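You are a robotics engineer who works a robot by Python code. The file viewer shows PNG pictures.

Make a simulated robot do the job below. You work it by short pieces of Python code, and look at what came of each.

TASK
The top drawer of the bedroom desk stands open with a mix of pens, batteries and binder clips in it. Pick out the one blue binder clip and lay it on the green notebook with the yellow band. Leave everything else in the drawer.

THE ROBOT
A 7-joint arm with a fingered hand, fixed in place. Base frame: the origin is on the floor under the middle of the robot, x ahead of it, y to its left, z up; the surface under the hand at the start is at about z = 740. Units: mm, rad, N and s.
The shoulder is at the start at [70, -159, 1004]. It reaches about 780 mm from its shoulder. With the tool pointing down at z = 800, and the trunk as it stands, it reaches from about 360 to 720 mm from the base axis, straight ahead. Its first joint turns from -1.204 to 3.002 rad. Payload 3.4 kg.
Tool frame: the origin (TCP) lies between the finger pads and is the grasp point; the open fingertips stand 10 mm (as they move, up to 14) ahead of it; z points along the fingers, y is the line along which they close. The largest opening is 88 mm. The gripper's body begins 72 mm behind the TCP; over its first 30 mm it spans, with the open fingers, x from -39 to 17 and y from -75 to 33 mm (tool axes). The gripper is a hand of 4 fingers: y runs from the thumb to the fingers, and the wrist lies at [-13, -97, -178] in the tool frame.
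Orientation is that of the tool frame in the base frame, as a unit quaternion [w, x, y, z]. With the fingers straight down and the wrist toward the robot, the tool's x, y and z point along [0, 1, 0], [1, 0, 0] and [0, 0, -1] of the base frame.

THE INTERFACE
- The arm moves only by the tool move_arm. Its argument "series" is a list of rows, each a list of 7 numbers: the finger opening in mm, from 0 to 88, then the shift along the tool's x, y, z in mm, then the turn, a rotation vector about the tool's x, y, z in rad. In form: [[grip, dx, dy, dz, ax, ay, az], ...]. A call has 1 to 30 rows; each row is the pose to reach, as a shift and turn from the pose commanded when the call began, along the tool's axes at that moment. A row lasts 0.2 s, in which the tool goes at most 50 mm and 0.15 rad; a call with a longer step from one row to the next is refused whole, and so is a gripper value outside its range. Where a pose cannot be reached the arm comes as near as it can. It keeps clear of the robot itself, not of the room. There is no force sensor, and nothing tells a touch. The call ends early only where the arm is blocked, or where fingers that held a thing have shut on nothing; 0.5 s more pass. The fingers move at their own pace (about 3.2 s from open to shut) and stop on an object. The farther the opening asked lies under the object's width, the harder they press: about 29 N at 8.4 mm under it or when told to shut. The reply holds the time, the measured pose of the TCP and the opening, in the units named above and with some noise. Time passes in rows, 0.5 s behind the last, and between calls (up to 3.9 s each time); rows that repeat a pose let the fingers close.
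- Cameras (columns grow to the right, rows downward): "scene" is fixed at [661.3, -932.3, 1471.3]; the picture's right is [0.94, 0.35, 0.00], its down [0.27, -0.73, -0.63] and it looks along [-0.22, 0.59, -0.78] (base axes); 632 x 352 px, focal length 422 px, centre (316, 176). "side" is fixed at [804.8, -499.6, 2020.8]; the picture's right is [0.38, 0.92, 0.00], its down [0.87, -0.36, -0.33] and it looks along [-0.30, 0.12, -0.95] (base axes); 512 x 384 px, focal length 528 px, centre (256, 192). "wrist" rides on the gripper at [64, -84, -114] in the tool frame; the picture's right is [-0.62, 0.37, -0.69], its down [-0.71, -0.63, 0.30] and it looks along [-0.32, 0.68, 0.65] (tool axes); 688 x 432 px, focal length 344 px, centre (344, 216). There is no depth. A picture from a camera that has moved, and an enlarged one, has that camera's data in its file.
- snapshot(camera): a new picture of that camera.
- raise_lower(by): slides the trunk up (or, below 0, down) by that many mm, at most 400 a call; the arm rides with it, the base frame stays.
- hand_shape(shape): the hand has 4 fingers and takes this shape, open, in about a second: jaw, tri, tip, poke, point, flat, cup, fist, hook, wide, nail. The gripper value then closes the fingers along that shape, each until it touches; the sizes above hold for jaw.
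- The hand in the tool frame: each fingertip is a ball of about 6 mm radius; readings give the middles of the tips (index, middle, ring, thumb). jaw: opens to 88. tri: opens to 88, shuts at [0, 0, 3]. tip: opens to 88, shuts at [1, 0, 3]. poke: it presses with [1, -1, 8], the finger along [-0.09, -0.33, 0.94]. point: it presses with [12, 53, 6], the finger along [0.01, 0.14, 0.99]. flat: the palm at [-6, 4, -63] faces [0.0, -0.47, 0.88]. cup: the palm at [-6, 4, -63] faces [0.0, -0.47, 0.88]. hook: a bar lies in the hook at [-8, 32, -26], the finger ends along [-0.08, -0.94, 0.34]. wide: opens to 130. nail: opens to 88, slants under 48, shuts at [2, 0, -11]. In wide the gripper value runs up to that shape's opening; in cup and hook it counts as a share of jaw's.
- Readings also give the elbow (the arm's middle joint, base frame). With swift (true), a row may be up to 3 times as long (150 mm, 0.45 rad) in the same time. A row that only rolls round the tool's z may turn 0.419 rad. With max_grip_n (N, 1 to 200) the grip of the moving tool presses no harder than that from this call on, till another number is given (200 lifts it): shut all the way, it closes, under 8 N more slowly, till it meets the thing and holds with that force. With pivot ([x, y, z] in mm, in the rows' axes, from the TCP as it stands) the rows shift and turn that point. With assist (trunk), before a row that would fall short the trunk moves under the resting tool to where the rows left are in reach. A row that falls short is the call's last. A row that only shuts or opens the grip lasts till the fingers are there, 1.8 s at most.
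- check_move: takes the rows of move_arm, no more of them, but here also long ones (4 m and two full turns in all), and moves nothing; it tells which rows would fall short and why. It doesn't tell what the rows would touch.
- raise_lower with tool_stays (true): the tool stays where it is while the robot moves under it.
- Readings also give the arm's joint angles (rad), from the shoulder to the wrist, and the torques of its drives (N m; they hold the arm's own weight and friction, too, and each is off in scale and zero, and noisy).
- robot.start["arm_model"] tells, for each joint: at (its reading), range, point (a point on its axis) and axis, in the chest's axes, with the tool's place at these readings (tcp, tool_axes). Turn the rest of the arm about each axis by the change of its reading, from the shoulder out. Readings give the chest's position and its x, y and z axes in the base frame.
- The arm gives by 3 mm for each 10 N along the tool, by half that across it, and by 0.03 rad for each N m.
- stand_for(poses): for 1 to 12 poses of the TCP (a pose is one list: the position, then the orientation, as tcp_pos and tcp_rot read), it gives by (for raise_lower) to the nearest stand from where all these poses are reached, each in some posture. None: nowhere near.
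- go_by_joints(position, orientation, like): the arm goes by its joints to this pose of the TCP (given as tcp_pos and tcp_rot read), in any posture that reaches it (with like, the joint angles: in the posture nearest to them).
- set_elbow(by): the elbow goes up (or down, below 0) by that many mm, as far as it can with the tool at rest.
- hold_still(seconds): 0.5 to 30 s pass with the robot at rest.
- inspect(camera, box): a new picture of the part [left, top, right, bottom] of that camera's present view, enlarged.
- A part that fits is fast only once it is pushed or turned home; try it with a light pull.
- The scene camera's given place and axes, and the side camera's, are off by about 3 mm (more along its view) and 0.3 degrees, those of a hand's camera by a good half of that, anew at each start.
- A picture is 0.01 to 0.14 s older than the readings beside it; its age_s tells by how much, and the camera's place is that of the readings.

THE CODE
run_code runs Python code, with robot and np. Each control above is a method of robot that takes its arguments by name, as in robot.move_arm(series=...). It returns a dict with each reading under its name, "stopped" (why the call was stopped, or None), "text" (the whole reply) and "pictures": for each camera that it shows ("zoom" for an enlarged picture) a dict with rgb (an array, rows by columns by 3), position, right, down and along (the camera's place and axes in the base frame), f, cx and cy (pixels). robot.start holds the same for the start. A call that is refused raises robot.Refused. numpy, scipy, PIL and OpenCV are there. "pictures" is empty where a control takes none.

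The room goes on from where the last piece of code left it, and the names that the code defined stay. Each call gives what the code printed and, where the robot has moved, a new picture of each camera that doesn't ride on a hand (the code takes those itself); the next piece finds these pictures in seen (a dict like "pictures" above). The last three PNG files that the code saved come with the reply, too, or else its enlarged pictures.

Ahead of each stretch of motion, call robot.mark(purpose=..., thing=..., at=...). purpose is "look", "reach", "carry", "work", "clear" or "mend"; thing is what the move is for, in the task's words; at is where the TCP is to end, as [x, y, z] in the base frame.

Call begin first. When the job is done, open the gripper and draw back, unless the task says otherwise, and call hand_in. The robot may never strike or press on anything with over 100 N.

Request:
begin()

```text
The code runs in /workdir/runs/start0.
time_s: 0.0
tcp_pos: [404.5, -371.2, 1016.1]
tcp_rot: [-0.001, 0.707, 0.707, 0.0]
gripper_width: 87.6
shape: jaw
fingertips: [[5.8, 49.3, 2.3], [-9.4, 50.1, 2.7], [-23.2, 50.2, -0.1], [0.0, -51.2, 0.4]]
joint angles: [2.878, 1.621, 0.962, 1.906, -1.583, -1.63, 0.293]
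joint torques: [4.32, -9.46, 5.3, 0.19, 0.0, 0.32, 0.13]
elbow: [88.6, -440.7, 1007.9]
trunk travel left (down, up): [-627.0, 213.0]
chest position: [0.2, -2.2, 1003.6]
chest axes: [[1.0, 0.0002, 0.0], [-0.0002, 1.0, 0.0019], [0.0, -0.0019, 1.0]]
at 0 s; pictures: scene, side
```

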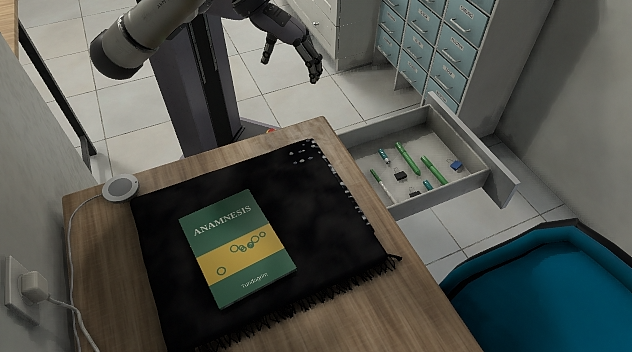

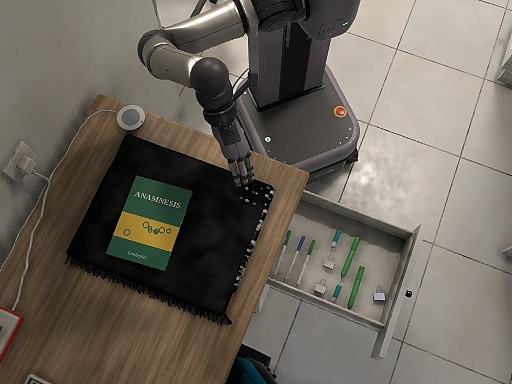

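```python
from PIL import Image
import json
print({k:(v if k not in('pictures',) else None) for k,v in robot.start.items()})
def save(p,name):
    Image.fromarray(np.asarray(p['rgb']).astype(np.uint8)).save(name)
a=robot.inspect(camera='scene',box=[360,100,530,220]); za=a['pictures']['zoom']; save(za,'a.png')
b=robot.inspect(camera='side',box=[270,200,430,350]); zb=b['pictures']['zoom']; save(zb,'b.png')
c=robot.snapshot(camera='wrist'); save(c['pictures']['wrist'],'c.png')
for z in (za,zb): print({k:v for k,v in z.items() if k!='rgb'}, z['rgb'].shape)
```

```text
{'stopped': None, 'text': 'time_s: 0.0\ntcp_pos: [404.5, -371.2, 1016.1]\ntcp_rot: [-0.001, 0.707, 0.707, 0.0]\ngripper_width: 87.6\nshape: jaw\nfingertips: [[5.8, 49.3, 2.3], [-9.4, 50.1, 2.7], [-23.2, 50.2, -0.1], [0.0, -51.2, 0.4]]\njoint angles: [2.878, 1.621, 0.962, 1.906, -1.583, -1.63, 0.293]\njoint torques: [4.32, -9.46, 5.3, 0.19, 0.0, 0.32, 0.13]\nelbow: [88.6, -440.7, 1007.9]\ntrunk travel left (down, up): [-627.0, 213.0]\nchest position: [0.2, -2.2, 1003.6]\nchest axes: [[1.0, 0.0002, 0.0], [-0.0002, 1.0, 0.0019], [0.0, -0.0019, 1.0]]', 'time_s': 0.0, 'tcp_pos': [404.5, -371.2, 1016.1], 'tcp_rot': [-0.001, 0.707, 0.707, 0.0], 'gripper_width': 87.6, 'shape': 'jaw', 'fingertips': [[5.8, 49.3, 2.3], [-9.4, 50.1, 2.7], [-23.2, 50.2, -0.1], [0.0, -51.2, 0.4]], 'joint angles': [2.878, 1.621, 0.962, 1.906, -1.583, -1.63, 0.293], 'joint torques': [4.32, -9.46, 5.3, 0.19, 0.0, 0.32, 0.13], 'elbow': [88.6, -440.7, 1007.9], 'trunk travel left (down, up)': [-627.0, 213.0], 'chest position': [0.2, -2.2, 1003.6], 'chest axes': [[1.0, 0.0002, 0.0], [-0.0002, 1.0, 0.0019], [0.0, -0.0019, 1.0]], 'pictures': None, 'arm_model': {'at': [2.8777, 1.62106, 0.96203, 1.9059, -1.58371, -1.62979, 0.29356], 'range': [[-1.15192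, 2.96706], [-0.40143, 2.56563], [-2.56563, 2.56563], [0.03491, 2.51327], [-2.86234, 2.86234], [-2.00713, 2.00713], [-3.00197, 3.00197]], 'point': [[70.0, -90.3, 0.4], [70.0, -156.9, 0.6], [68.9, -240.7, -3.4], [88.2, -437.4, 5.8], [163.1, -437.6, 68.7], [307.7, -379.8, 192.3], [340.8, -379.9, 148.4]], 'axis': [[0.0, -1.0, 0.0019], [0.9654, -0.0005, -0.2609], [-0.0131, -0.9988, -0.0467], [-0.643, -0.0274, 0.7654], [0.7275, 0.2907, 0.6215], [0.2312, -0.9567, 0.1768], [0.602, -0.0021, -0.7985]], 'slides': [False, False, False, False, False, False, False], 'tcp': [404.6, -367.7, 14.4], 'tool_axes': [[-0.0001, 1.0, -0.0027], [1.0, 0.0001, 0.0002], [0.0002, -0.0027, -1.0]]}}
{'position': array([ 661.3, -932.3, 1471.3]), 'right': array([0.9361, 0.3518, 0.    ]), 'down': array([ 0.2733, -0.7272, -0.6297]), 'along': array([-0.2215,  0.5895, -0.7768]), 'f': 1239.3, 'cx': -62.4, 'cy': 222.9, 'age_s': 0.101} (352, 632, 3)
{'position': array([ 804.8, -499.6, 2020.8]), 'right': array([0.3826, 0.9239, 0.    ]), 'down': array([ 0.8735, -0.3618, -0.3257]), 'along': array([-0.3009,  0.1246, -0.9455]), 'f': 1350.4, 'cx': 15.4, 'cy': -20.5, 'age_s': 0.061} (384, 512, 3)
at 0 s; pictures: a.png, b.png, c.png
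```

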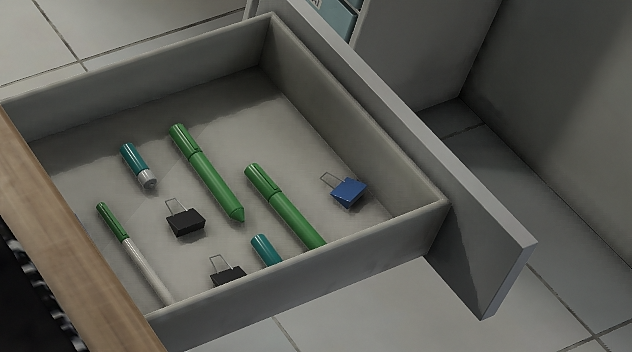

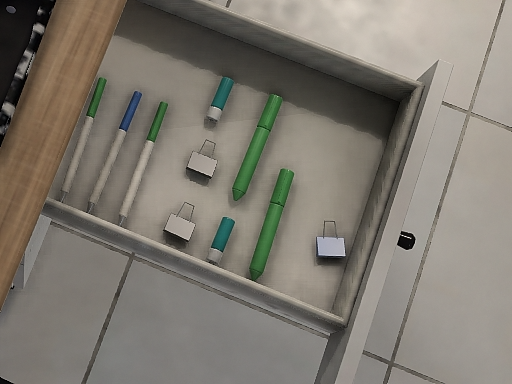

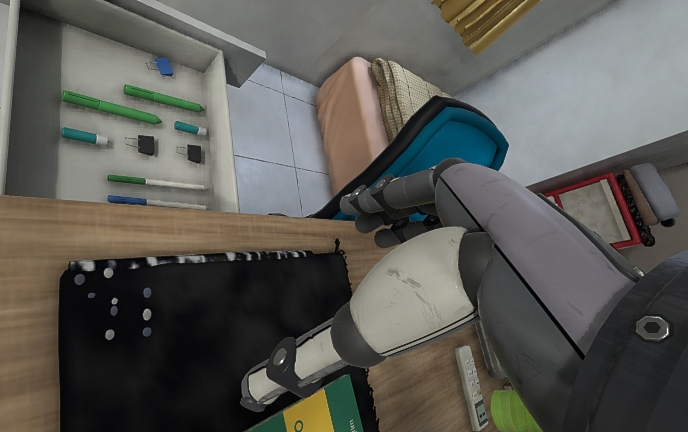

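```python
a=robot.inspect(camera='scene',box=[430,150,484,180]); za2=a['pictures']['zoom']; save(za2,'a.png')
b=robot.inspect(camera='side',box=[352,275,408,317]); zb2=b['pictures']['zoom']; save(zb2,'b.png')
c=robot.inspect(camera='wrist',box=[115,38,207,96]); zc2=c['pictures']['zoom']; save(zc2,'c.png')
for z in (za2,zb2,zc2): print({k:v for k,v in z.items() if k!='rgb'}, z['rgb'].shape)
S0=robot.start['pictures']
print(S0.keys())
w0=robot.snapshot(camera='wrist')['pictures']['wrist']
```

```text
{'position': array([ 661.3, -932.3, 1471.3]), 'right': array([0.9361, 0.3518, 0.    ]), 'down': array([ 0.2733, -0.7272, -0.6297]), 'along': array([-0.2215,  0.5895, -0.7768]), 'f': 4944.8, 'cx': -1334.2, 'cy': 304.7, 'age_s': 0.101} (352, 632, 3)
{'position': array([ 804.8, -499.6, 2020.8]), 'right': array([0.3826, 0.9239, 0.    ]), 'down': array([ 0.8735, -0.3618, -0.3257]), 'along': array([-0.3009,  0.1246, -0.9455]), 'f': 4823.0, 'cx': -877.7, 'cy': -758.9, 'age_s': 0.061} (384, 512, 3)
{'position': array([ 320.6, -306.1, 1131.2]), 'right': array([ 0.3668, -0.6206,  0.693 ]), 'down': array([-0.6306, -0.7135, -0.3052]), 'along': array([ 0.6839, -0.3251, -0.6531]), 'f': 2564.2, 'cx': 1707.0, 'cy': 1325.8, 'age_s': 0.023} (432, 688, 3)
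dict_keys(['scene', 'wrist', 'side'])
at 0 s; pictures: a.png, b.png, c.png
```

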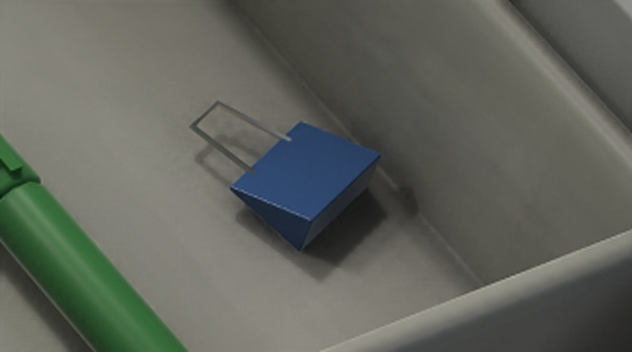

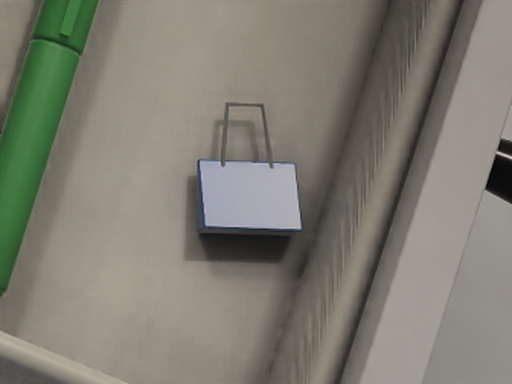

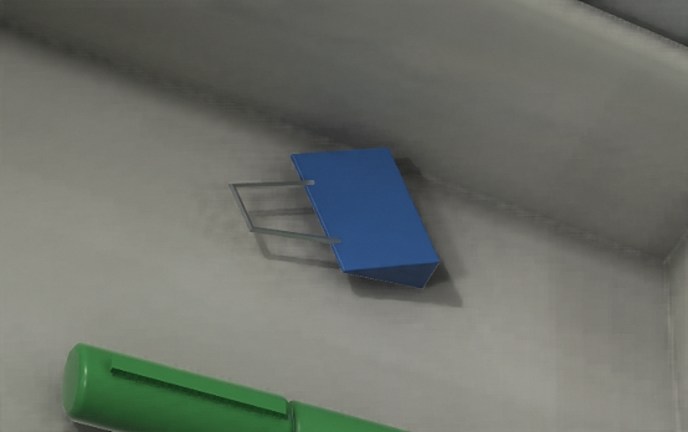

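```python
np.set_printoptions(precision=1,suppress=True)
def ray(p,uv):
    d=np.array(p['along'])+np.array(p['right'])*(uv[0]-p['cx'])/p['f']+np.array(p['down'])*(uv[1]-p['cy'])/p['f']
    return np.array(p['position'],float),d/np.linalg.norm(d)
def tri(*obs):
    A=np.zeros((3,3));b=np.zeros(3);R=[]
    for p,uv in obs:
        o,d=ray(p,uv);M=np.eye(3)-np.outer(d,d);A+=M;b+=M@o;R.append((o,M))
    x=np.linalg.solve(A,b)
    return x,np.array([np.linalg.norm(M@(x-o)) for o,M in R])
def onz(p,uv,z):
    o,d=ray(p,uv);return o+d*(z-o[2])/d[2]
def proj(p,X):
    v=np.array(X,float)-p['position'];z=v@p['along']
    return np.array([p['cx']+p['f']*(v@p['right'])/z,p['cy']+p['f']*(v@p['down'])/z])
pts={'A':[(231,187),(198,160),(343,272)],'B':[(301,122),(296,163),(291,155)],'C':[(381,154),(302,230),(388,148)],'D':[(311,221),(203,228),(440,261)],'E':[(301,251),(198,233),(424,289)],'H1':[(191,126),(226,103),(251,230)],'H2':[(217,102),(263,104),(231,185)]}
P={}
for k,v in pts.items():
    x,r=tri(*zip((za2,zb2,zc2),v));P[k]=x;print(k,x,r, tri(*zip((za2,zb2),v[:2]))[0])
# drawer
print('inner top corner near robot',tri((za,(272,14)),(zb,(418,86))))
print('top corner far',tri((za,(447,203)),(zb,(343,323)),(w0,(220,52))))
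print('floor corner near robot',tri((za,(260,66)),(zb,(399,101))))
print('floor corner far (z?)',[onz(zc2,(667,262),z) for z in (630,640,650)])
print('front panel top',tri((za,(537,241)),(zb,(383,395)),(w0,(265,52))),tri((za,(537,241)),(w0,(265,52))))
sc=S0['scene'];sd=S0['side']
for u,v in zip([(179,219),(248,189),(297,268),(219,307)],[(137,175),(193,191),(165,270),(107,253)]):
    print('book',tri((sc,u),(sd,v)))
a=robot.inspect(camera='scene',box=[130,170,400,320]); za3=a['pictures']['zoom']; save(za3,'a.png')
b=robot.inspect(camera='side',box=[70,160,230,280]); zb3=b['pictures']['zoom']; save(zb3,'b.png')
c=robot.inspect(camera='wrist',box=[0,0,300,188]); zc3=c['pictures']['zoom']; save(zc3,'c.png')
```

```text
A [ 737.1 -139.5  631.3] [0.8 0.8 0.6] [ 736.9 -138.   628.7]
B [ 748.7 -114.3  631.3] [1.  1.1 0.8] [ 748.5 -112.2  628. ]
C [ 766.3 -122.7  636.5] [0.9 1.  0.8] [ 766.2 -120.8  633.3]
D [ 754.9 -148.   636.6] [1.  0.7 0.7] [ 754.7 -146.6  633.9]
E [ 755.3 -147.7  626. ] [0.9 1.1 0.8] [ 755.1 -145.7  622.8]
H1 [ 725.7 -125.   632.1] [1.  0.9 0.7] [ 725.4 -123.3  629.1]
H2 [ 730.  -115.5  632. ] [1.1 1.  0.8] [ 729.7 -113.5  628.6]
inner top corner near robot (array([643.4,  10.1, 688.3]), array([0.4, 0.4]))
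top corner far (array([ 823.9, -165.7,  683.7]), array([0.8, 0.7, 0.4]))
floor corner near robot (array([644. ,   8. , 624.1]), array([2., 2.]))
floor corner far (z?) [array([ 815.1, -167.9,  630. ]), array([ 805.2, -170.7,  640. ]), array([ 795.4, -173.5,  650. ])]
front panel top (array([ 895.7, -188.8,  702.5]), array([ 8.3, 22.3, 16.6])) (array([ 889.1, -206.8,  710.1]), array([0., 0.]))
book (array([ 247. , -596.6,  768.2]), array([1.3, 1.3]))
book (array([ 340.6, -479.9,  765.6]), array([1.5, 1.5]))
book (array([ 503.9, -611.2,  764.6]), array([0.4, 0.4]))
book (array([ 409.5, -727.2,  767.5]), array([2.6, 2.6]))
at 0 s; pictures: a.png, b.png, c.png
```

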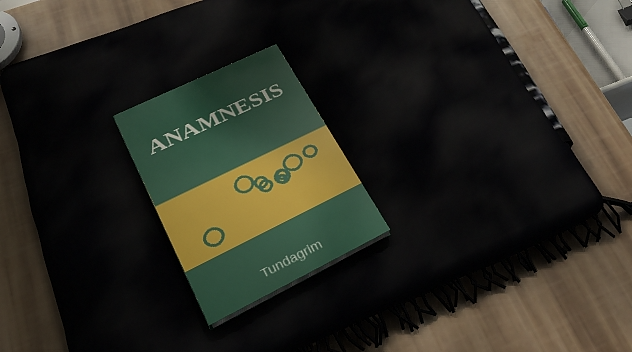

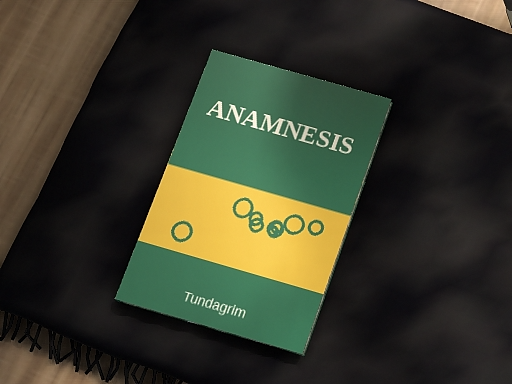

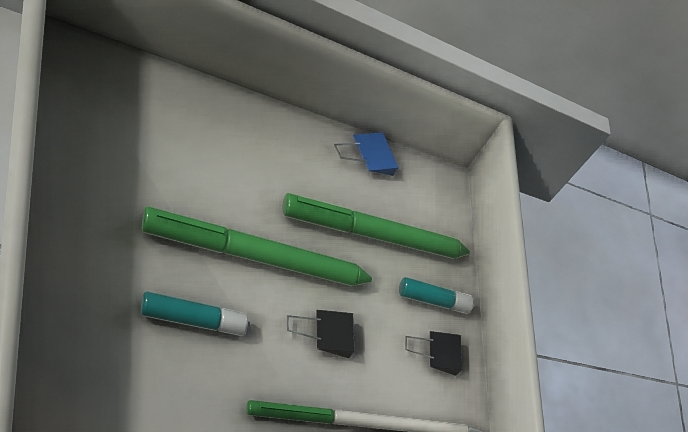

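```python
from scipy.spatial.transform import Rotation as Rot, Slerp
from scipy.optimize import least_squares
def q2R(q): return Rot.from_quat([q[1],q[2],q[3],q[0]])
def R2q(R):
    q=R.as_quat();return [float(q[3]),float(q[0]),float(q[1]),float(q[2])]
am=robot.start['arm_model']
def fk(q,chest=np.array([0.2,-2.2,1003.6])):
    T=np.eye(4);pts=[]
    for i in range(7):
        p=np.array(am['point'][i]);ax=np.array(am['axis'][i]);ax/=np.linalg.norm(ax)
        pts.append((T@np.r_[p,1])[:3]+chest)
        R=Rot.from_rotvec(ax*(q[i]-am['at'][i])).as_matrix()
        M=np.eye(4);M[:3,:3]=R;M[:3,3]=p-R@p;T=T@M
    return (T@np.r_[am['tcp'],1])[:3]+chest, T[:3,:3]@np.array(am['tool_axes']).T, pts
for e in (0.035,0.2,0.3,0.4,0.5,0.6,0.8,1.0):
    q=np.array(am['at']);q[3]=e;_,_,pp=fk(q);print(e,round(np.linalg.norm(pp[5]-pp[1]),1))
u=(P['C']+P['D']-P['A']-P['B']);u[2]=0;u/=np.linalg.norm(u)
v=(P['B']+P['C']-P['A']-P['D']);v[2]=0;v/=np.linalg.norm(v)
print(np.degrees(np.arctan2(u[1],u[0])),np.degrees(np.arctan2(v[1],v[0]))-90)
def ori(yaw,roll,pitch=0):
    # yaw of tool y in base; roll: wrist leans to tool -x ; pitch: wrist leans to tool -y
    R0=Rot.from_matrix(np.array([[0,1,0],[1,0,0],[0,0,-1]]).T)
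    return Rot.from_euler('z',yaw,degrees=True)*Rot.from_euler('y',-pitch,degrees=True)*Rot.from_euler('x',roll,degrees=True)*R0
G=np.array([744.2,-127.8,635])
for roll in (0,10,15,20,25,30):
  for pitch in (0,3):
    R=ori(-25,roll,pitch);w=G+R.apply([-13,-97,-178])
    r=robot.stand_for(poses=[list(G)+R2q(R)])
    print(roll,pitch,w,round(np.hypot(w[0]-70,w[1]+159)),r['text'])
print('desk corner',tri((sc,(324,116)),(sd,(309,172))),tri((sc,(62,196)),(sd,(99,95))))
print('pen2',tri((za,(251,167)),(zb,(287,171)),(zc3,(286,204))),tri((zb,(254,280)),(zc3,(469,253))))
print('pen1',tri((za,(174,128)),(zb,(276,96)),(zc3,(145,220))),tri((zb,(237,200)),(zc3,(371,279))))
for a_,b_ in zip([(113,114),(276,44),(391,231),(208,324)],[(212,50),(391,99),(304,355),(114,299)]):
    print('book',tri((za3,a_),(zb3,b_)))
```

```text
0.035 572.9
0.2 574.9
0.3 574.1
0.4 572.0
0.5 568.4
0.6 563.4
0.8 549.1
1.0 529.4
-25.437498259426405 -24.515098918794266
0 0 [650.8 -98.6 813. ] 584 by: None
0 3 [642.5 -94.7 807.7] 576 by: None
10 0 [ 637.8 -126.4  808. ] 569 by: None
10 3 [ 629.7 -122.7  802.7] 561 by: None
15 0 [ 631.5 -139.9  803.6] 562 by: None
15 3 [ 623.6 -136.3  798.3] 554 by: None
20 0 [ 625.4 -153.1  797.8] 555 by: None
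20 3 [ 617.8 -149.5  792.5] 548 by: None
25 0 [ 619.5 -165.7  790.8] 550 by: None
25 3 [ 612.2 -162.3  785.5] 542 by: -200.0
30 0 [ 613.9 -177.7  782.7] 544 by: -200.0
30 3 [ 607.  -174.5  777.4] 537 by: -200.0
desk corner (array([ 398.8, -180.7,  733.1]), array([1.8, 1.8])) (array([ -28.1, -622.2,  745.3]), array([3.9, 3.9]))
pen2 (array([ 664.9, -137.9,  635.8]), array([0.4, 0.2, 0.3])) (array([ 751.8, -218.7,  634.5]), array([1.4, 1.4]))
pen1 (array([ 589. , -114.3,  635.9]), array([1.3, 1.1, 1. ])) (array([ 672.3, -199.4,  634.5]), array([1.2, 1.2]))
book (array([ 249.3, -598.7,  773.7]), array([2.2, 2.2]))
book (array([ 341.5, -481.8,  769.9]), array([1.2, 1.2]))
book (array([ 505. , -612. ,  764.1]), array([1.2, 1.2]))
book (array([ 410.7, -730. ,  770.2]), array([2.1, 2.1]))
at 0 s; pictures: scene, side
```

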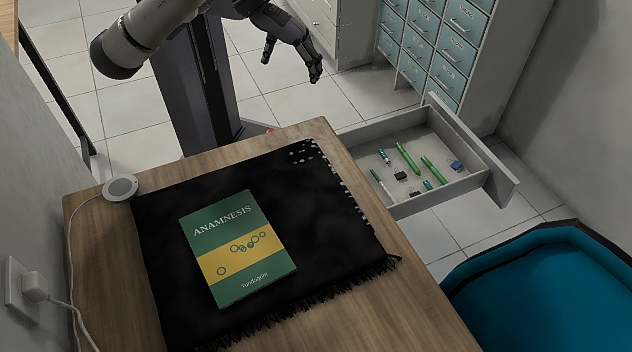

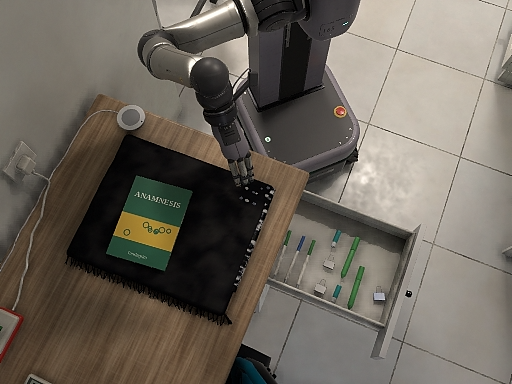

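```python
cur_p=np.array(robot.start['tcp_pos']);cur_R=q2R(robot.start['tcp_rot'])
def row(p,R,g,p0=None,R0=None):
    p0=cur_p if p0 is None else p0;R0=cur_R if R0 is None else R0
    return [float(g)]+[float(x) for x in R0.inv().apply(np.array(p)-p0)]+[float(x) for x in (R0.inv()*R).as_rotvec()]
r=robot.check_move(series=[row(G+[0,0,150],ori(-25,25,3),50)])
print(r)
for roll,pitch in ((15,0),(20,0),(20,3),(25,0),(25,3),(30,3)):
    for dz in (80,120,160,200):
        r=robot.check_move(series=[row(G+[0,0,dz+120],ori(-25,roll,pitch),50),row(G+[0,0,dz],ori(-25,roll,pitch),50)])
        w=G+[0,0,dz]+ori(-25,roll,pitch).apply([-13,-97,-178])
        print(roll,pitch,dz,round(np.linalg.norm(w-[70,-159,1004])),r['text'].replace('\n',' | '))
```

```text
{'stopped': None, 'text': 'every row is in reach\nfingertips at the last pose, as now bent (base frame): [[791.0, -143.0, 789.0], [787.0, -155.0, 782.0], [782.0, -168.0, 779.0], [700.0, -106.0, 783.0]]', 'every row is in reach': '', 'fingertips at the last pose, as now bent (base frame)': [[791.0, -143.0, 789.0], [787.0, -155.0, 782.0], [782.0, -168.0, 779.0], [700.0, -106.0, 783.0]], 'pictures': {}}
15 0 80 575 every row is in reach | fingertips at the last pose, as now bent (base frame): [[791.0, -143.0, 716.0], [787.0, -156.0, 711.0], [781.0, -169.0, 710.0], [700.0, -106.0, 715.0]]
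15 0 120 568 every row is in reach | fingertips at the last pose, as now bent (base frame): [[791.0, -143.0, 756.0], [787.0, -156.0, 751.0], [781.0, -169.0, 750.0], [700.0, -106.0, 755.0]]
15 0 160 563 every row is in reach | fingertips at the last pose, as now bent (base frame): [[791.0, -143.0, 796.0], [787.0, -156.0, 791.0], [781.0, -169.0, 790.0], [699.0, -106.0, 795.0]]
15 0 200 562 every row is in reach | fingertips at the last pose, as now bent (base frame): [[791.0, -143.0, 836.0], [787.0, -156.0, 831.0], [781.0, -169.0, 830.0], [699.0, -106.0, 835.0]]
20 0 80 570 every row is in reach | fingertips at the last pose, as now bent (base frame): [[791.0, -143.0, 716.0], [787.0, -155.0, 710.0], [781.0, -168.0, 709.0], [700.0, -106.0, 715.0]]
20 0 120 562 every row is in reach | fingertips at the last pose, as now bent (base frame): [[791.0, -143.0, 756.0], [787.0, -155.0, 750.0], [781.0, -168.0, 749.0], [700.0, -106.0, 755.0]]
20 0 160 557 every row is in reach | fingertips at the last pose, as now bent (base frame): [[791.0, -143.0, 796.0], [787.0, -155.0, 790.0], [781.0, -168.0, 789.0], [699.0, -106.0, 795.0]]
20 0 200 555 every row is in reach | fingertips at the last pose, as now bent (base frame): [[791.0, -143.0, 836.0], [787.0, -155.0, 830.0], [781.0, -168.0, 829.0], [699.0, -106.0, 835.0]]
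20 3 80 563 every row is in reach | fingertips at the last pose, as now bent (base frame): [[791.0, -143.0, 719.0], [787.0, -155.0, 713.0], [781.0, -168.0, 711.0], [700.0, -106.0, 713.0]]
20 3 120 555 every row is in reach | fingertips at the last pose, as now bent (base frame): [[791.0, -143.0, 759.0], [787.0, -155.0, 753.0], [781.0, -168.0, 751.0], [700.0, -106.0, 753.0]]
20 3 160 550 every row is in reach | fingertips at the last pose, as now bent (base frame): [[791.0, -143.0, 799.0], [787.0, -155.0, 793.0], [781.0, -168.0, 791.0], [700.0, -106.0, 793.0]]
20 3 200 548 every row is in reach | fingertips at the last pose, as now bent (base frame): [[791.0, -143.0, 839.0], [787.0, -155.0, 833.0], [781.0, -168.0, 831.0], [700.0, -106.0, 833.0]]
25 0 80 565 every row is in reach | fingertips at the last pose, as now bent (base frame): [[791.0, -143.0, 717.0], [787.0, -155.0, 710.0], [781.0, -167.0, 707.0], [700.0, -106.0, 715.0]]
25 0 120 557 every row is in reach | fingertips at the last pose, as now bent (base frame): [[791.0, -143.0, 757.0], [787.0, -155.0, 750.0], [781.0, -167.0, 747.0], [700.0, -106.0, 755.0]]
25 0 160 552 every row is in reach | fingertips at the last pose, as now bent (base frame): [[791.0, -143.0, 797.0], [787.0, -155.0, 790.0], [781.0, -167.0, 787.0], [699.0, -106.0, 795.0]]
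25 0 200 550 every row is in reach | fingertips at the last pose, as now bent (base frame): [[791.0, -143.0, 837.0], [787.0, -155.0, 830.0], [781.0, -167.0, 827.0], [699.0, -106.0, 835.0]]
25 3 80 560 every row is in reach | fingertips at the last pose, as now bent (base frame): [[791.0, -143.0, 719.0], [787.0, -155.0, 712.0], [782.0, -168.0, 709.0], [700.0, -106.0, 713.0]]
25 3 120 551 every row is in reach | fingertips at the last pose, as now bent (base frame): [[791.0, -143.0, 759.0], [787.0, -155.0, 752.0], [782.0, -168.0, 749.0], [700.0, -106.0, 753.0]]
25 3 160 545 every row is in reach | fingertips at the last pose, as now bent (base frame): [[791.0, -143.0, 799.0], [787.0, -155.0, 792.0], [782.0, -168.0, 789.0], [700.0, -106.0, 793.0]]
25 3 200 543 every row is in reach | fingertips at the last pose, as now bent (base frame): [[791.0, -143.0, 839.0], [787.0, -155.0, 832.0], [782.0, -168.0, 829.0], [700.0, -106.0, 833.0]]
30 3 80 557 every row is in reach | fingertips at the last pose, as now bent (base frame): [[791.0, -143.0, 720.0], [788.0, -154.0, 712.0], [782.0, -167.0, 708.0], [700.0, -106.0, 713.0]]
30 3 120 548 every row is in reach | fingertips at the last pose, as now bent (base frame): [[791.0, -143.0, 760.0], [788.0, -154.0, 752.0], [782.0, -167.0, 748.0], [700.0, -106.0, 753.0]]
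30 3 160 541 every row is in reach | fingertips at the last pose, as now bent (base frame): [[791.0, -143.0, 800.0], [788.0, -154.0, 792.0], [782.0, -167.0, 788.0], [700.0, -106.0, 793.0]]
30 3 200 538 every row is in reach | fingertips at the last pose, as now bent (base frame): [[791.0, -143.0, 840.0], [788.0, -154.0, 832.0], [782.0, -167.0, 828.0], [700.0, -106.0, 833.0]]
at 0 s; pictures: scene, side
```

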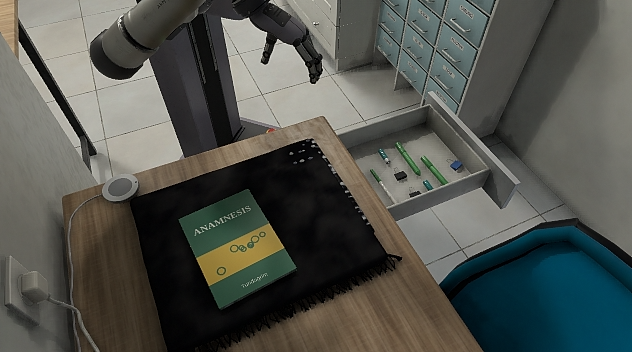

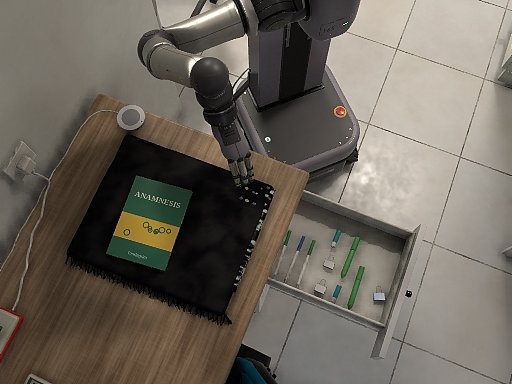

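```python
def upd(r,show=True):
    global last,cur_p,cur_R
    last=r;cur_p=np.array(r['tcp_pos']);cur_R=q2R(r['tcp_rot'])
    if show: print(r['text'])
cmd_p=cur_p.copy();cmd_R=cur_R
def send(poses,**kw):
    """poses: list of (p,R,g) absolute, in the commanded frame"""
    global cmd_p,cmd_R
    rows=[row(p,R,g,cmd_p,cmd_R) for p,R,g in poses]
    r=robot.move_arm(series=rows,**kw)
    cmd_p=np.array(poses[-1][0],float);cmd_R=poses[-1][1]
    upd(r);return r
def ease(n): 
    t=np.arange(1,n+1)/n;return 0.5-0.5*np.cos(np.pi*t)
def line(p1,R1,g0,g1,n):
    sl=Slerp([0,1],Rot.concatenate([cmd_R,R1]))
    return [(cmd_p+(np.array(p1)-cmd_p)*s,sl(min(s,1.0)),g0+(g1-g0)*(i+1)/n) for i,s in enumerate(ease(n))]
robot.mark(purpose='reach',thing='blue binder clip',at=[744,-128,635])
r=robot.hand_shape(shape='tip');upd(r)
```

```text
time_s: 0.9
tcp_pos: [404.0, -371.4, 1016.5]
tcp_rot: [-0.001, 0.707, 0.707, 0.0]
gripper_width: 88.2
shape: tip
fingertips: [[-0.2, 48.8, 1.9], [-8.1, -2.4, -35.5], [-20.4, -5.7, -44.0], [0.0, -51.2, 0.4]]
joint angles: [2.878, 1.621, 0.963, 1.906, -1.583, -1.632, 0.293]
joint torques: [4.44, -9.45, 5.3, 0.29, 0.0, 0.28, 0.1]
elbow: [88.6, -440.7, 1007.9]
trunk travel left (down, up): [-627.0, 213.0]
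chest position: [0.2, -2.2, 1003.6]
chest axes: [[1.0, 0.0, 0.0], [0.0, 1.0, 0.0019], [0.0, -0.0019, 1.0]]
at 1 s; pictures: scene, side
```

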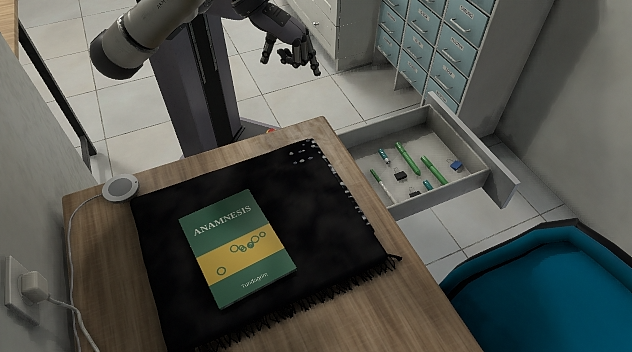

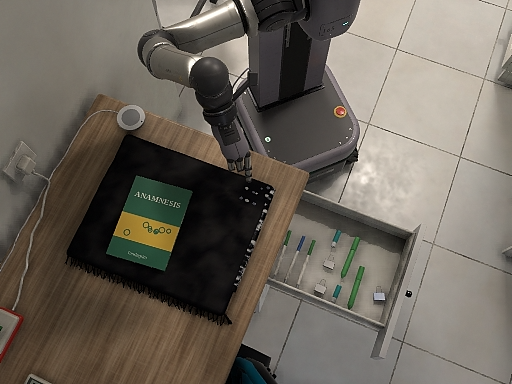

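```python
Rg=ori(-25,20,1.5)
zt=Rg.apply([0,0,1])
H=G-85*zt+[0,0,120]
poses=line(H,Rg,88,48,16)
print(H,robot.check_move(series=[row(p,R,g,cmd_p,cmd_R) for p,R,g in poses])['text'])
r=send(poses)
w1=robot.snapshot(camera='wrist')['pictures']['wrist'];save(w1,'c.png')
```

```text
[ 730.  -153.3  834.8] every row is in reach
fingertips at the last pose, as now bent (base frame): [[775.0, -173.0, 836.0], [719.0, -169.0, 866.0], [709.0, -181.0, 870.0], [685.0, -131.0, 834.0]]
time_s: 5.5
tcp_pos: [730.0, -154.1, 836.7]
tcp_rot: [-0.08, 0.828, 0.533, 0.153]
gripper_width: 47.3
shape: tip
fingertips: [[0.1, 29.9, 3.2], [-7.0, -3.0, -40.0], [-20.8, -5.9, -46.4], [0.0, -31.1, 2.1]]
joint angles: [1.817, 0.445, 0.988, 0.942, -1.539, -0.675, 1.171]
joint torques: [14.32, -0.41, 4.55, -1.64, -0.1, 0.18, 0.22]
elbow: [329.7, -256.2, 1054.9]
joints allow a turn about the tool's z of: [0.698, -1.047]
trunk travel left (down, up): [-627.0, 213.0]
chest position: [0.6, -0.8, 1002.9]
chest axes: [[1.0, 0.0, -0.0011], [0.0, 1.0, 0.0011], [0.0011, -0.0011, 1.0]]
at 5 s; pictures: scene, side, c.png
```

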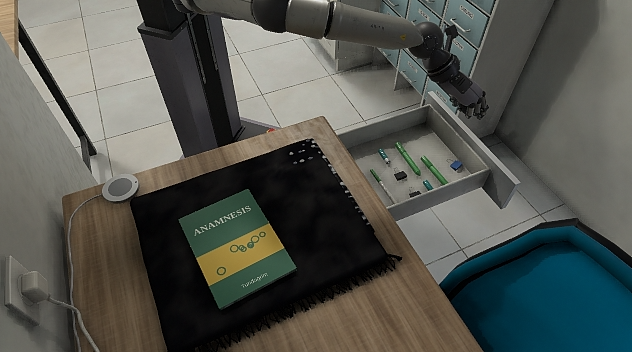

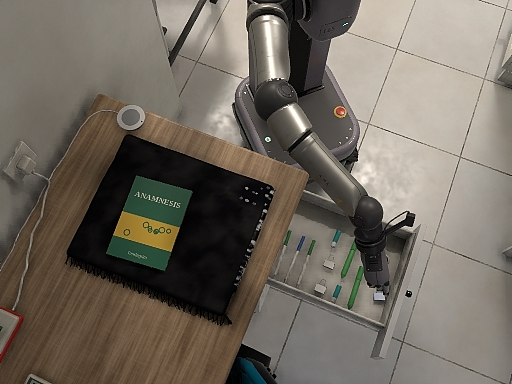

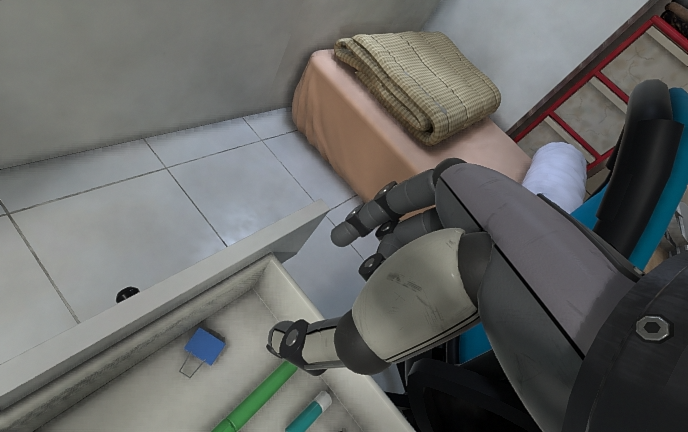

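```python
zw1=robot.inspect(camera='wrist',box=[150,315,255,381])['pictures']['zoom'];save(zw1,'a.png')
r=robot.raise_lower(by=-120);upd(r);cmd_p=cmd_p+[0,0,-120]
w2=robot.snapshot(camera='wrist')['pictures']['wrist'];save(w2,'c.png')
c0=proj(w2,[745,-128,632]);print(c0)
zw2=robot.inspect(camera='wrist',box=[int(c0[0]-70),int(c0[1]-44),int(c0[0]+70),int(c0[1]+44)])['pictures']['zoom'];save(zw2,'b.png')
for k in P: print(k,proj(zw1,P[k]),proj(zw2,P[k]))
```

```text
time_s: 7.5
tcp_pos: [728.0, -154.5, 717.9]
tcp_rot: [-0.08, 0.828, 0.533, 0.153]
gripper_width: 47.3
shape: tip
fingertips: [[0.1, 29.9, 3.2], [-7.0, -3.0, -40.0], [-20.8, -5.9, -46.4], [0.0, -31.1, 2.1]]
joint angles: [1.822, 0.45, 0.995, 0.949, -1.545, -0.682, 1.173]
joint torques: [14.19, -0.14, 4.72, -1.33, -0.06, 0.31, 0.16]
elbow: [328.7, -257.8, 934.3]
trunk travel left (down, up): [-507.0, 333.0]
chest position: [1.4, -1.4, 882.7]
chest axes: [[1.0, 0.0, -0.0011], [0.0, 1.0, 0.0011], [0.0011, -0.0011, 1.0]]
[230.3 308.4]
A [418.2 342.1] [425.5 294.8]
B [238.5 229.7] [237.8 174.2]
C [342.3  92.3] [340.7  42.7]
D [516.7 200.4] [520.  157.6]
E [498.7 218.9] [495.5 184.6]
H1 [282.5 425.2] [290.7 370.1]
H2 [211.4 381.7] [215.2 322.8]
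at 8 s; pictures: scene, side, a.png, c.png, b.png
```

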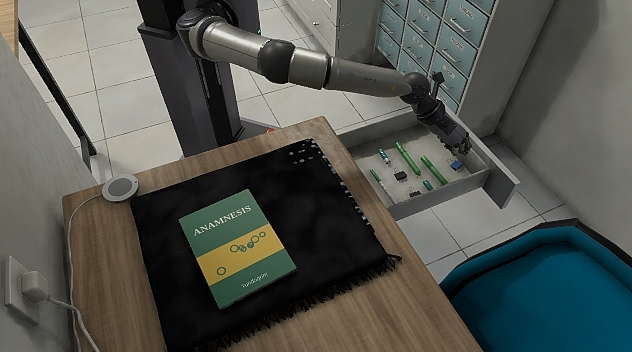

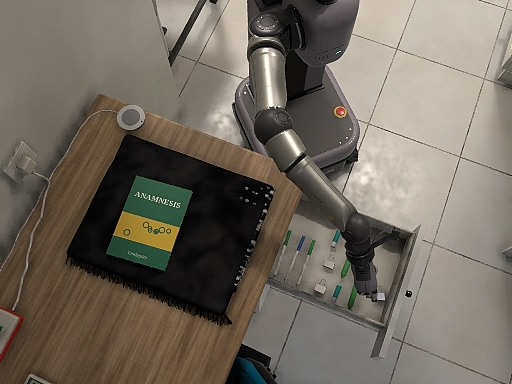

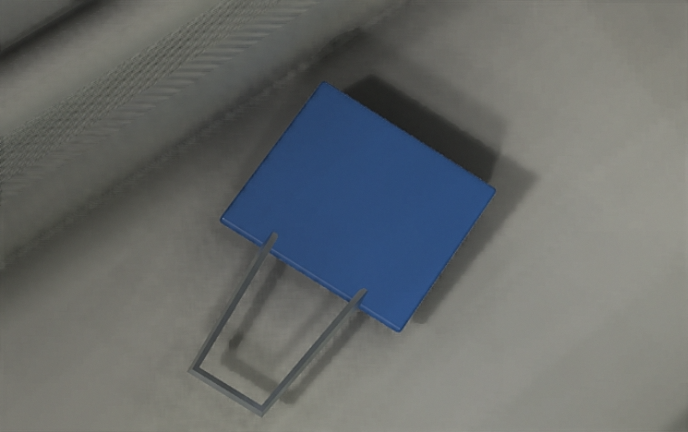

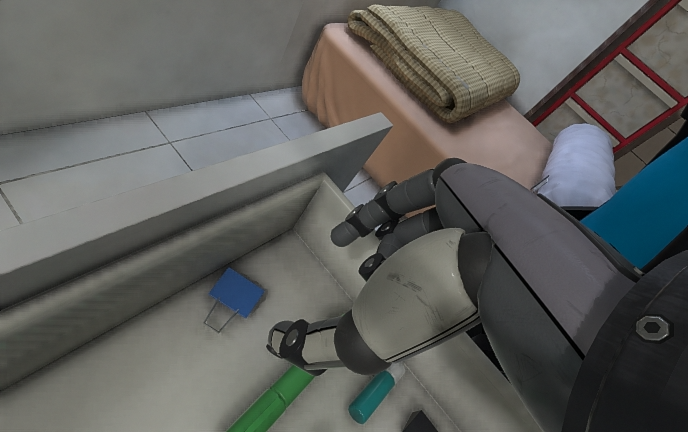

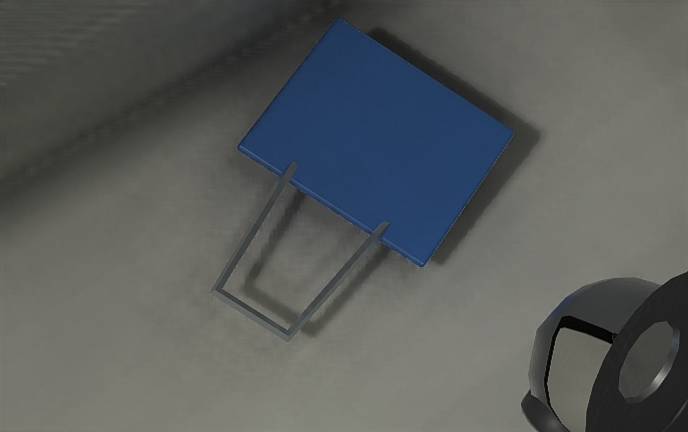

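```python
p1={'A':(401,332),'B':(219,219),'C':(325,80),'D':(497,189),'H1':(263,413),'H2':(191,370)}
p2={'A':(424,266),'B':(237,147),'C':(338,17),'D':(515,131),'H1':(290,338),'H2':(215,291)}
P2={}
for k in p1:
    x,r_=tri((za2,pts[k][0]),(zb2,pts[k][1]),(zc2,pts[k][2]),(zw1,p1[k]),(zw2,p2[k]),(zw2,p2[k]),(zw1,p1[k]));P2[k]=x
    print(k,x,r_,tri((zc2,pts[k][2]),(zw1,p1[k]),(zw2,p2[k]))[0],tri((za2,pts[k][0]),(zw1,p1[k]),(zw2,p2[k]))[0])
for i in range(4):
    s=robot.snapshot(camera='wrist');print(s['pictures']['wrist']['position'],s.get('tcp_pos'))
from PIL import ImageDraw
def over(p,X,name,rad=6):
    im=Image.fromarray(np.asarray(p['rgb']).astype(np.uint8));d=ImageDraw.Draw(im)
    for x in X:
        c=proj(p,x);rr=rad*p['f']/((np.array(x)-p['position'])@p['along'])
        d.ellipse([c[0]-rr,c[1]-rr,c[0]+rr,c[1]+rr],outline=(255,0,0))
    im.save(name)
def tips(): return cur_p+cur_R.apply(np.array(last['fingertips']))
print(tips())
za4=robot.inspect(camera='scene',box=[410,125,500,175])['pictures']['zoom'];over(za4,tips()[[0,3]],'a.png')
zb4=robot.inspect(camera='side',box=[330,255,416,319])['pictures']['zoom'];over(zb4,tips()[[0,3]],'b.png')
zc4=robot.inspect(camera='wrist',box=[180,200,450,370])['pictures']['zoom'];over(zc4,tips()[[0,3]],'c.png')
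```

```text
A [ 738.6 -138.4  630.8] [2.1 1.6 1.1 1.3 2.2 2.2 1.3] [ 740.  -138.5  628.9] [ 738.6 -138.3  630.3]
B [ 750.1 -113.1  630.9] [2.3 1.6 1.3 1.4 2.1 2.1 1.4] [ 751.8 -113.   628.7] [ 750.3 -112.9  630.1]
C [ 767.8 -121.5  636.3] [2.4 1.6 1.3 1.3 2.  2.  1.3] [ 769.8 -121.4  633.9] [ 768.  -121.3  635.6]
D [ 756.5 -146.7  636. ] [2.5 1.6 1.  1.4 2.1 2.1 1.4] [ 758.  -146.7  634.4] [ 756.5 -146.5  635.4]
H1 [ 727.3 -123.8  631.3] [2.4 1.7 1.  1.4 2.2 2.2 1.4] [ 728.7 -123.7  629.5] [ 727.3 -123.7  630.7]
H2 [ 731.6 -114.3  631.4] [2.5 1.7 1.1 1.4 2.2 2.2 1.4] [ 733.1 -114.2  629.5] [ 731.7 -114.1  630.5]
[659.9 -96.9 845.1] None
[659.9 -96.9 845.1] None
[659.9 -96.9 845.1] None
[659.9 -96.9 845.1] None
[[ 755.7 -166.   715.8]
 [ 715.9 -171.1  753.1]
 [ 706.8 -183.6  754.3]
 [ 700.1 -140.9  715. ]]
at 8 s; pictures: a.png, b.png, c.png
```

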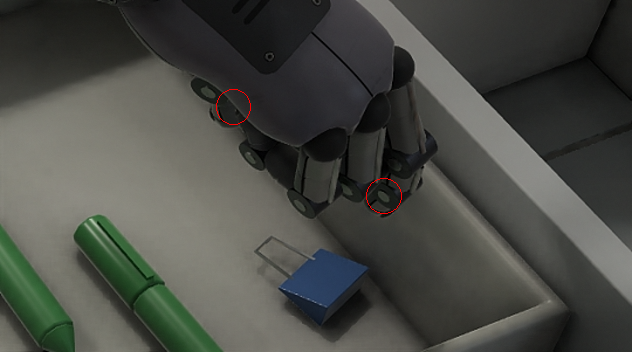

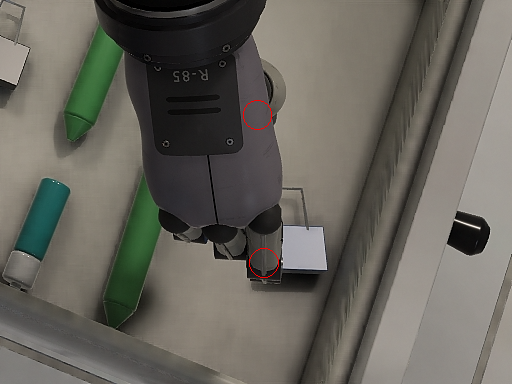

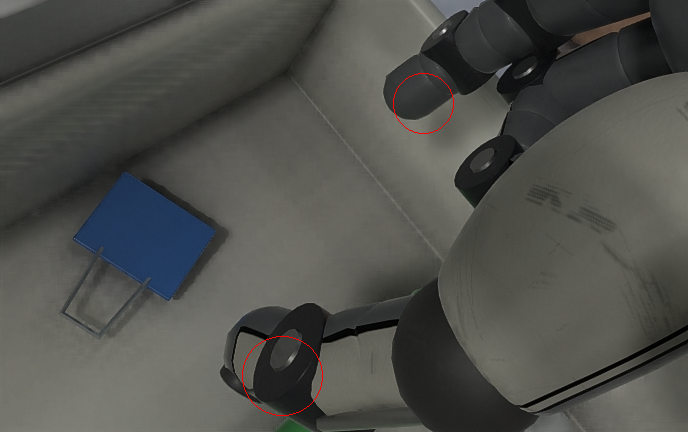

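```python
camT=np.array([64,-84,-114.])
print(zw1['position'],w2['position'],zw2['position'],zc4['position'])
def tcp_from_cam(p): return p['position']-cur_R.apply(camT)
print(tcp_from_cam(zc4),cmd_p)
tp=tcp_from_cam(zc4)+cur_R.apply(np.array(last['fingertips']))
over(zc4,tp[[0,3]],'c.png')
zw3=robot.inspect(camera='wrist',box=[160,254,300,342])['pictures']['zoom'];over(zw3,list(P2.values()),'b.png',0.5)
for k in P2: print(k,proj(zw3,P2[k]))
w3=robot.snapshot(camera='wrist')['pictures']['wrist']
n=np.array([0.705,0.709,0])
x=tri((zc4,(289,72)),(zc2,(667,262)));print('floor corner',x,x[0]@n)
x=tri((w3,(323,178)),(zc3,(507,120)),(za,(443,202)));print('top corner',x,x[0]@n)
for uv in [(289,72),(150,150),(20,225)]:
    x=onz(zc4,uv,625);print(x,x@n)
```

```text
[658.2 -95.8 964. ] [659.9 -96.9 845.1] [659.9 -96.9 845.1] [659.9 -96.9 845.1]
[ 730.7 -153.3  718.8] [ 730.  -153.3  714.8]
A [417.7 332.4]
B [229.7 212.1]
C [333.   80.7]
D [510.  195.7]
H1 [281.9 406. ]
H2 [206.4 358.9]
floor corner (array([ 821.7, -166.4,  624.1]), array([0.5, 0.5])) 461.31840379653966
top corner (array([ 822.8, -166.5,  685.7]), array([2.1, 0.8, 2.1])) 462.0886554388477
[ 821.6 -166.4  625. ] 461.30011052283743
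[ 783.9 -128.5  625. ] 461.5645345593826
[ 756.1 -101.2  625. ] 461.29912772532884
at 8 s; pictures: c.png, b.png
```

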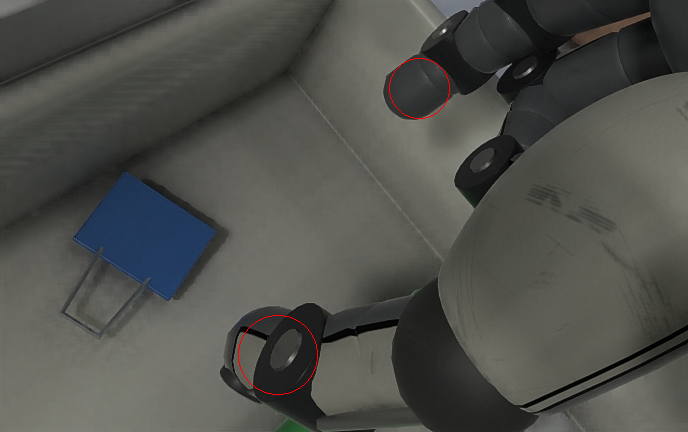

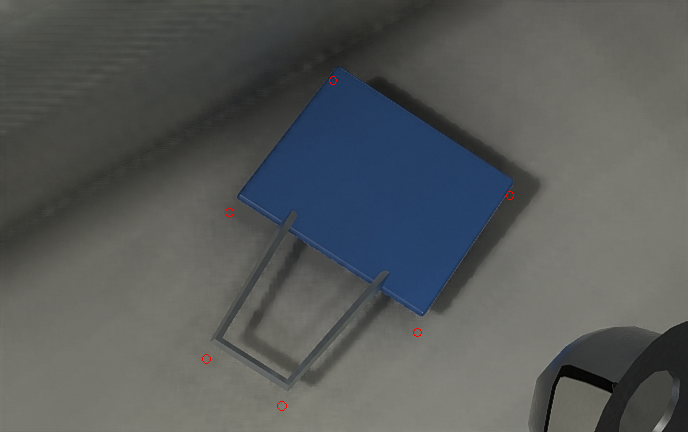

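```python
Rg=ori(-25,20,0.5);zt=Rg.apply([0,0,1])
Cc=(P2['C']+P2['D']+P2['H1']+P2['H2'])/4;Cc[2]=632.5
G=Cc-Rg.apply([0,-0.1,2.65]);print(G)
off=np.array([-0.5,-0.3,2.7])  # measured minus commanded
poses=line(G-18*zt-off,Rg,48,48,6)
r=send(poses)
w4=robot.snapshot(camera='wrist')['pictures']['wrist']
print(tcp_from_cam(w4),cmd_p)
tp=tcp_from_cam(w4)+cur_R.apply(np.array(last['fingertips']))
zc5=robot.inspect(camera='wrist',box=[210,205,450,355])['pictures']['zoom'];over(zc5,list(tp[[0,3]])+list(tp[[0,3]]+18*zt),'c.png')
za5=robot.inspect(camera='scene',box=[420,140,492,180])['pictures']['zoom'];over(za5,tp[[0,3]],'a.png')
zb5=robot.inspect(camera='side',box=[345,268,413,319])['pictures']['zoom'];over(zb5,tp[[0,3]],'b.png')
for k in P2: print(k,proj(zc5,P2[k]))
```

```text
[ 745.5 -127.4  635. ]
time_s: 9.3
tcp_pos: [742.8, -134.1, 651.9]
tcp_rot: [-0.088, 0.831, 0.529, 0.148]
gripper_width: 47.3
shape: tip
fingertips: [[0.1, 29.9, 3.2], [-7.0, -3.0, -40.0], [-20.8, -5.9, -46.4], [0.0, -31.1, 2.1]]
joint angles: [1.642, 0.304, 0.993, 0.709, -1.478, -0.607, 1.11]
joint torques: [14.47, -0.49, 4.05, -1.69, 0.07, 0.13, 0.13]
elbow: [342.9, -220.4, 887.2]
joints allow a turn about the tool's z of: [0.349, -0.349]
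trunk travel left (down, up): [-507.0, 333.0]
chest position: [1.4, -1.3, 882.9]
chest axes: [[1.0, 0.0, -0.0012], [0.0, 1.0, 0.001], [0.0012, -0.001, 1.0]]
[ 743.1 -133.6  651.7] [ 743.2 -132.6  649.2]
A [307.3 291.5]
B [168.9 201. ]
C [235.4 106.3]
D [364.  192.3]
H1 [220.3 345.1]
H2 [163.8 309.2]
at 9 s; pictures: scene, side, c.png, a.png, b.png
```

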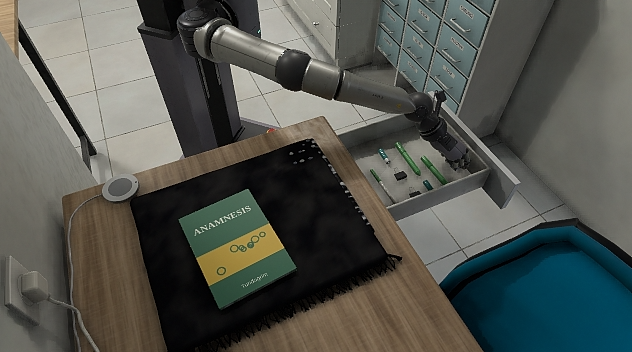

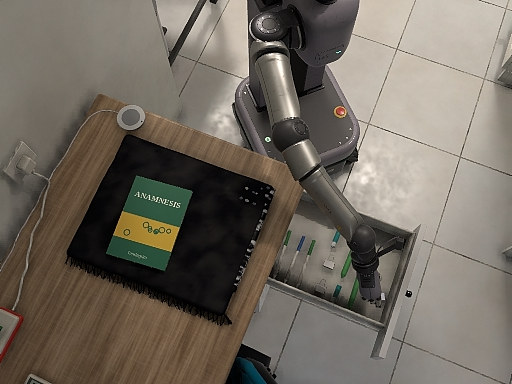

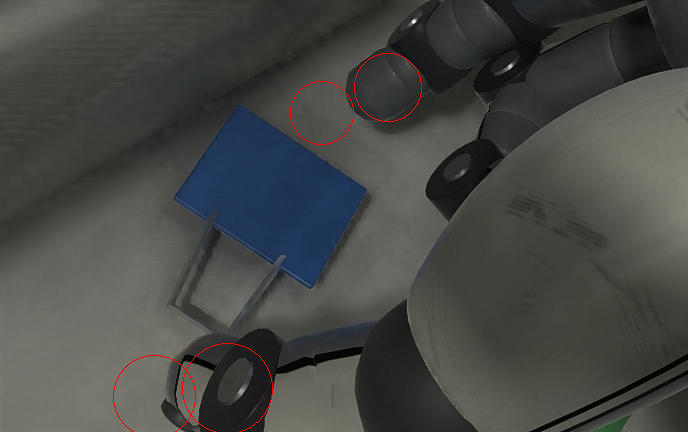

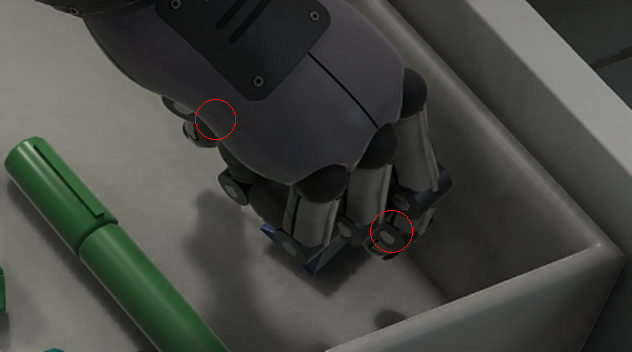

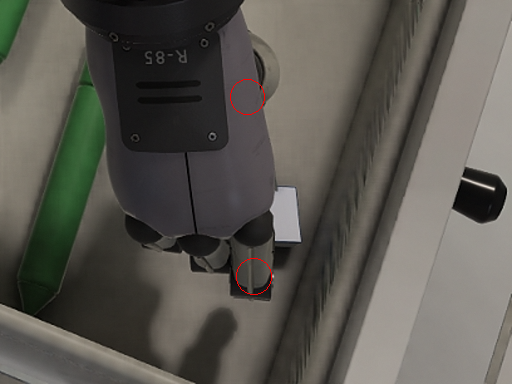

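```python
poses=line(cmd_p+18*zt+np.array([0.6,0.2,0]),Rg,48,48,4)
r=send(poses,max_grip_n=5)
w5=robot.snapshot(camera='wrist')['pictures']['wrist']
print(tcp_from_cam(w5),cmd_p)
tp=tcp_from_cam(w5)+cur_R.apply(np.array(last['fingertips']))
zc6=robot.inspect(camera='wrist',box=[200,205,472,375])['pictures']['zoom'];over(zc6,list(tp[[0,3]]),'c.png')
za6=robot.inspect(camera='scene',box=[420,140,492,180])['pictures']['zoom'];over(za6,tp[[0,3]],'a.png')
for k in P2: print(k,proj(zc6,P2[k]))
```

```text
time_s: 10.6
tcp_pos: [747.6, -131.0, 641.4]
tcp_rot: [-0.082, 0.831, 0.528, 0.155]
gripper_width: 49.0
shape: tip
fingertips: [[0.3, 31.2, 2.6], [-7.0, -3.0, -40.0], [-20.8, -5.9, -46.4], [0.0, -31.1, 2.1]]
joint angles: [1.602, 0.264, 0.99, 0.637, -1.471, -0.581, 1.101]
joint torques: [7.05, -2.75, 2.02, 1.84, 0.59, -0.59, 0.06]
elbow: [348.3, -207.9, 874.8]
joints allow a turn about the tool's z of: [0.349, -0.349]
trunk travel left (down, up): [-507.0, 333.0]
chest position: [-0.5, -1.3, 882.1]
chest axes: [[1.0, -0.0003, 0.0014], [0.0002, 1.0, 0.001], [-0.0014, -0.001, 1.0]]
[ 748.8 -126.9  638.7] [ 746.6 -126.9  632.3]
A [361.8 260.1]
B [232.5 175.6]
C [290.8  87. ]
D [410.4 167. ]
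H1 [285.7 311. ]
H2 [232.7 277.4]
at 11 s; pictures: scene, side, c.png, a.png
```

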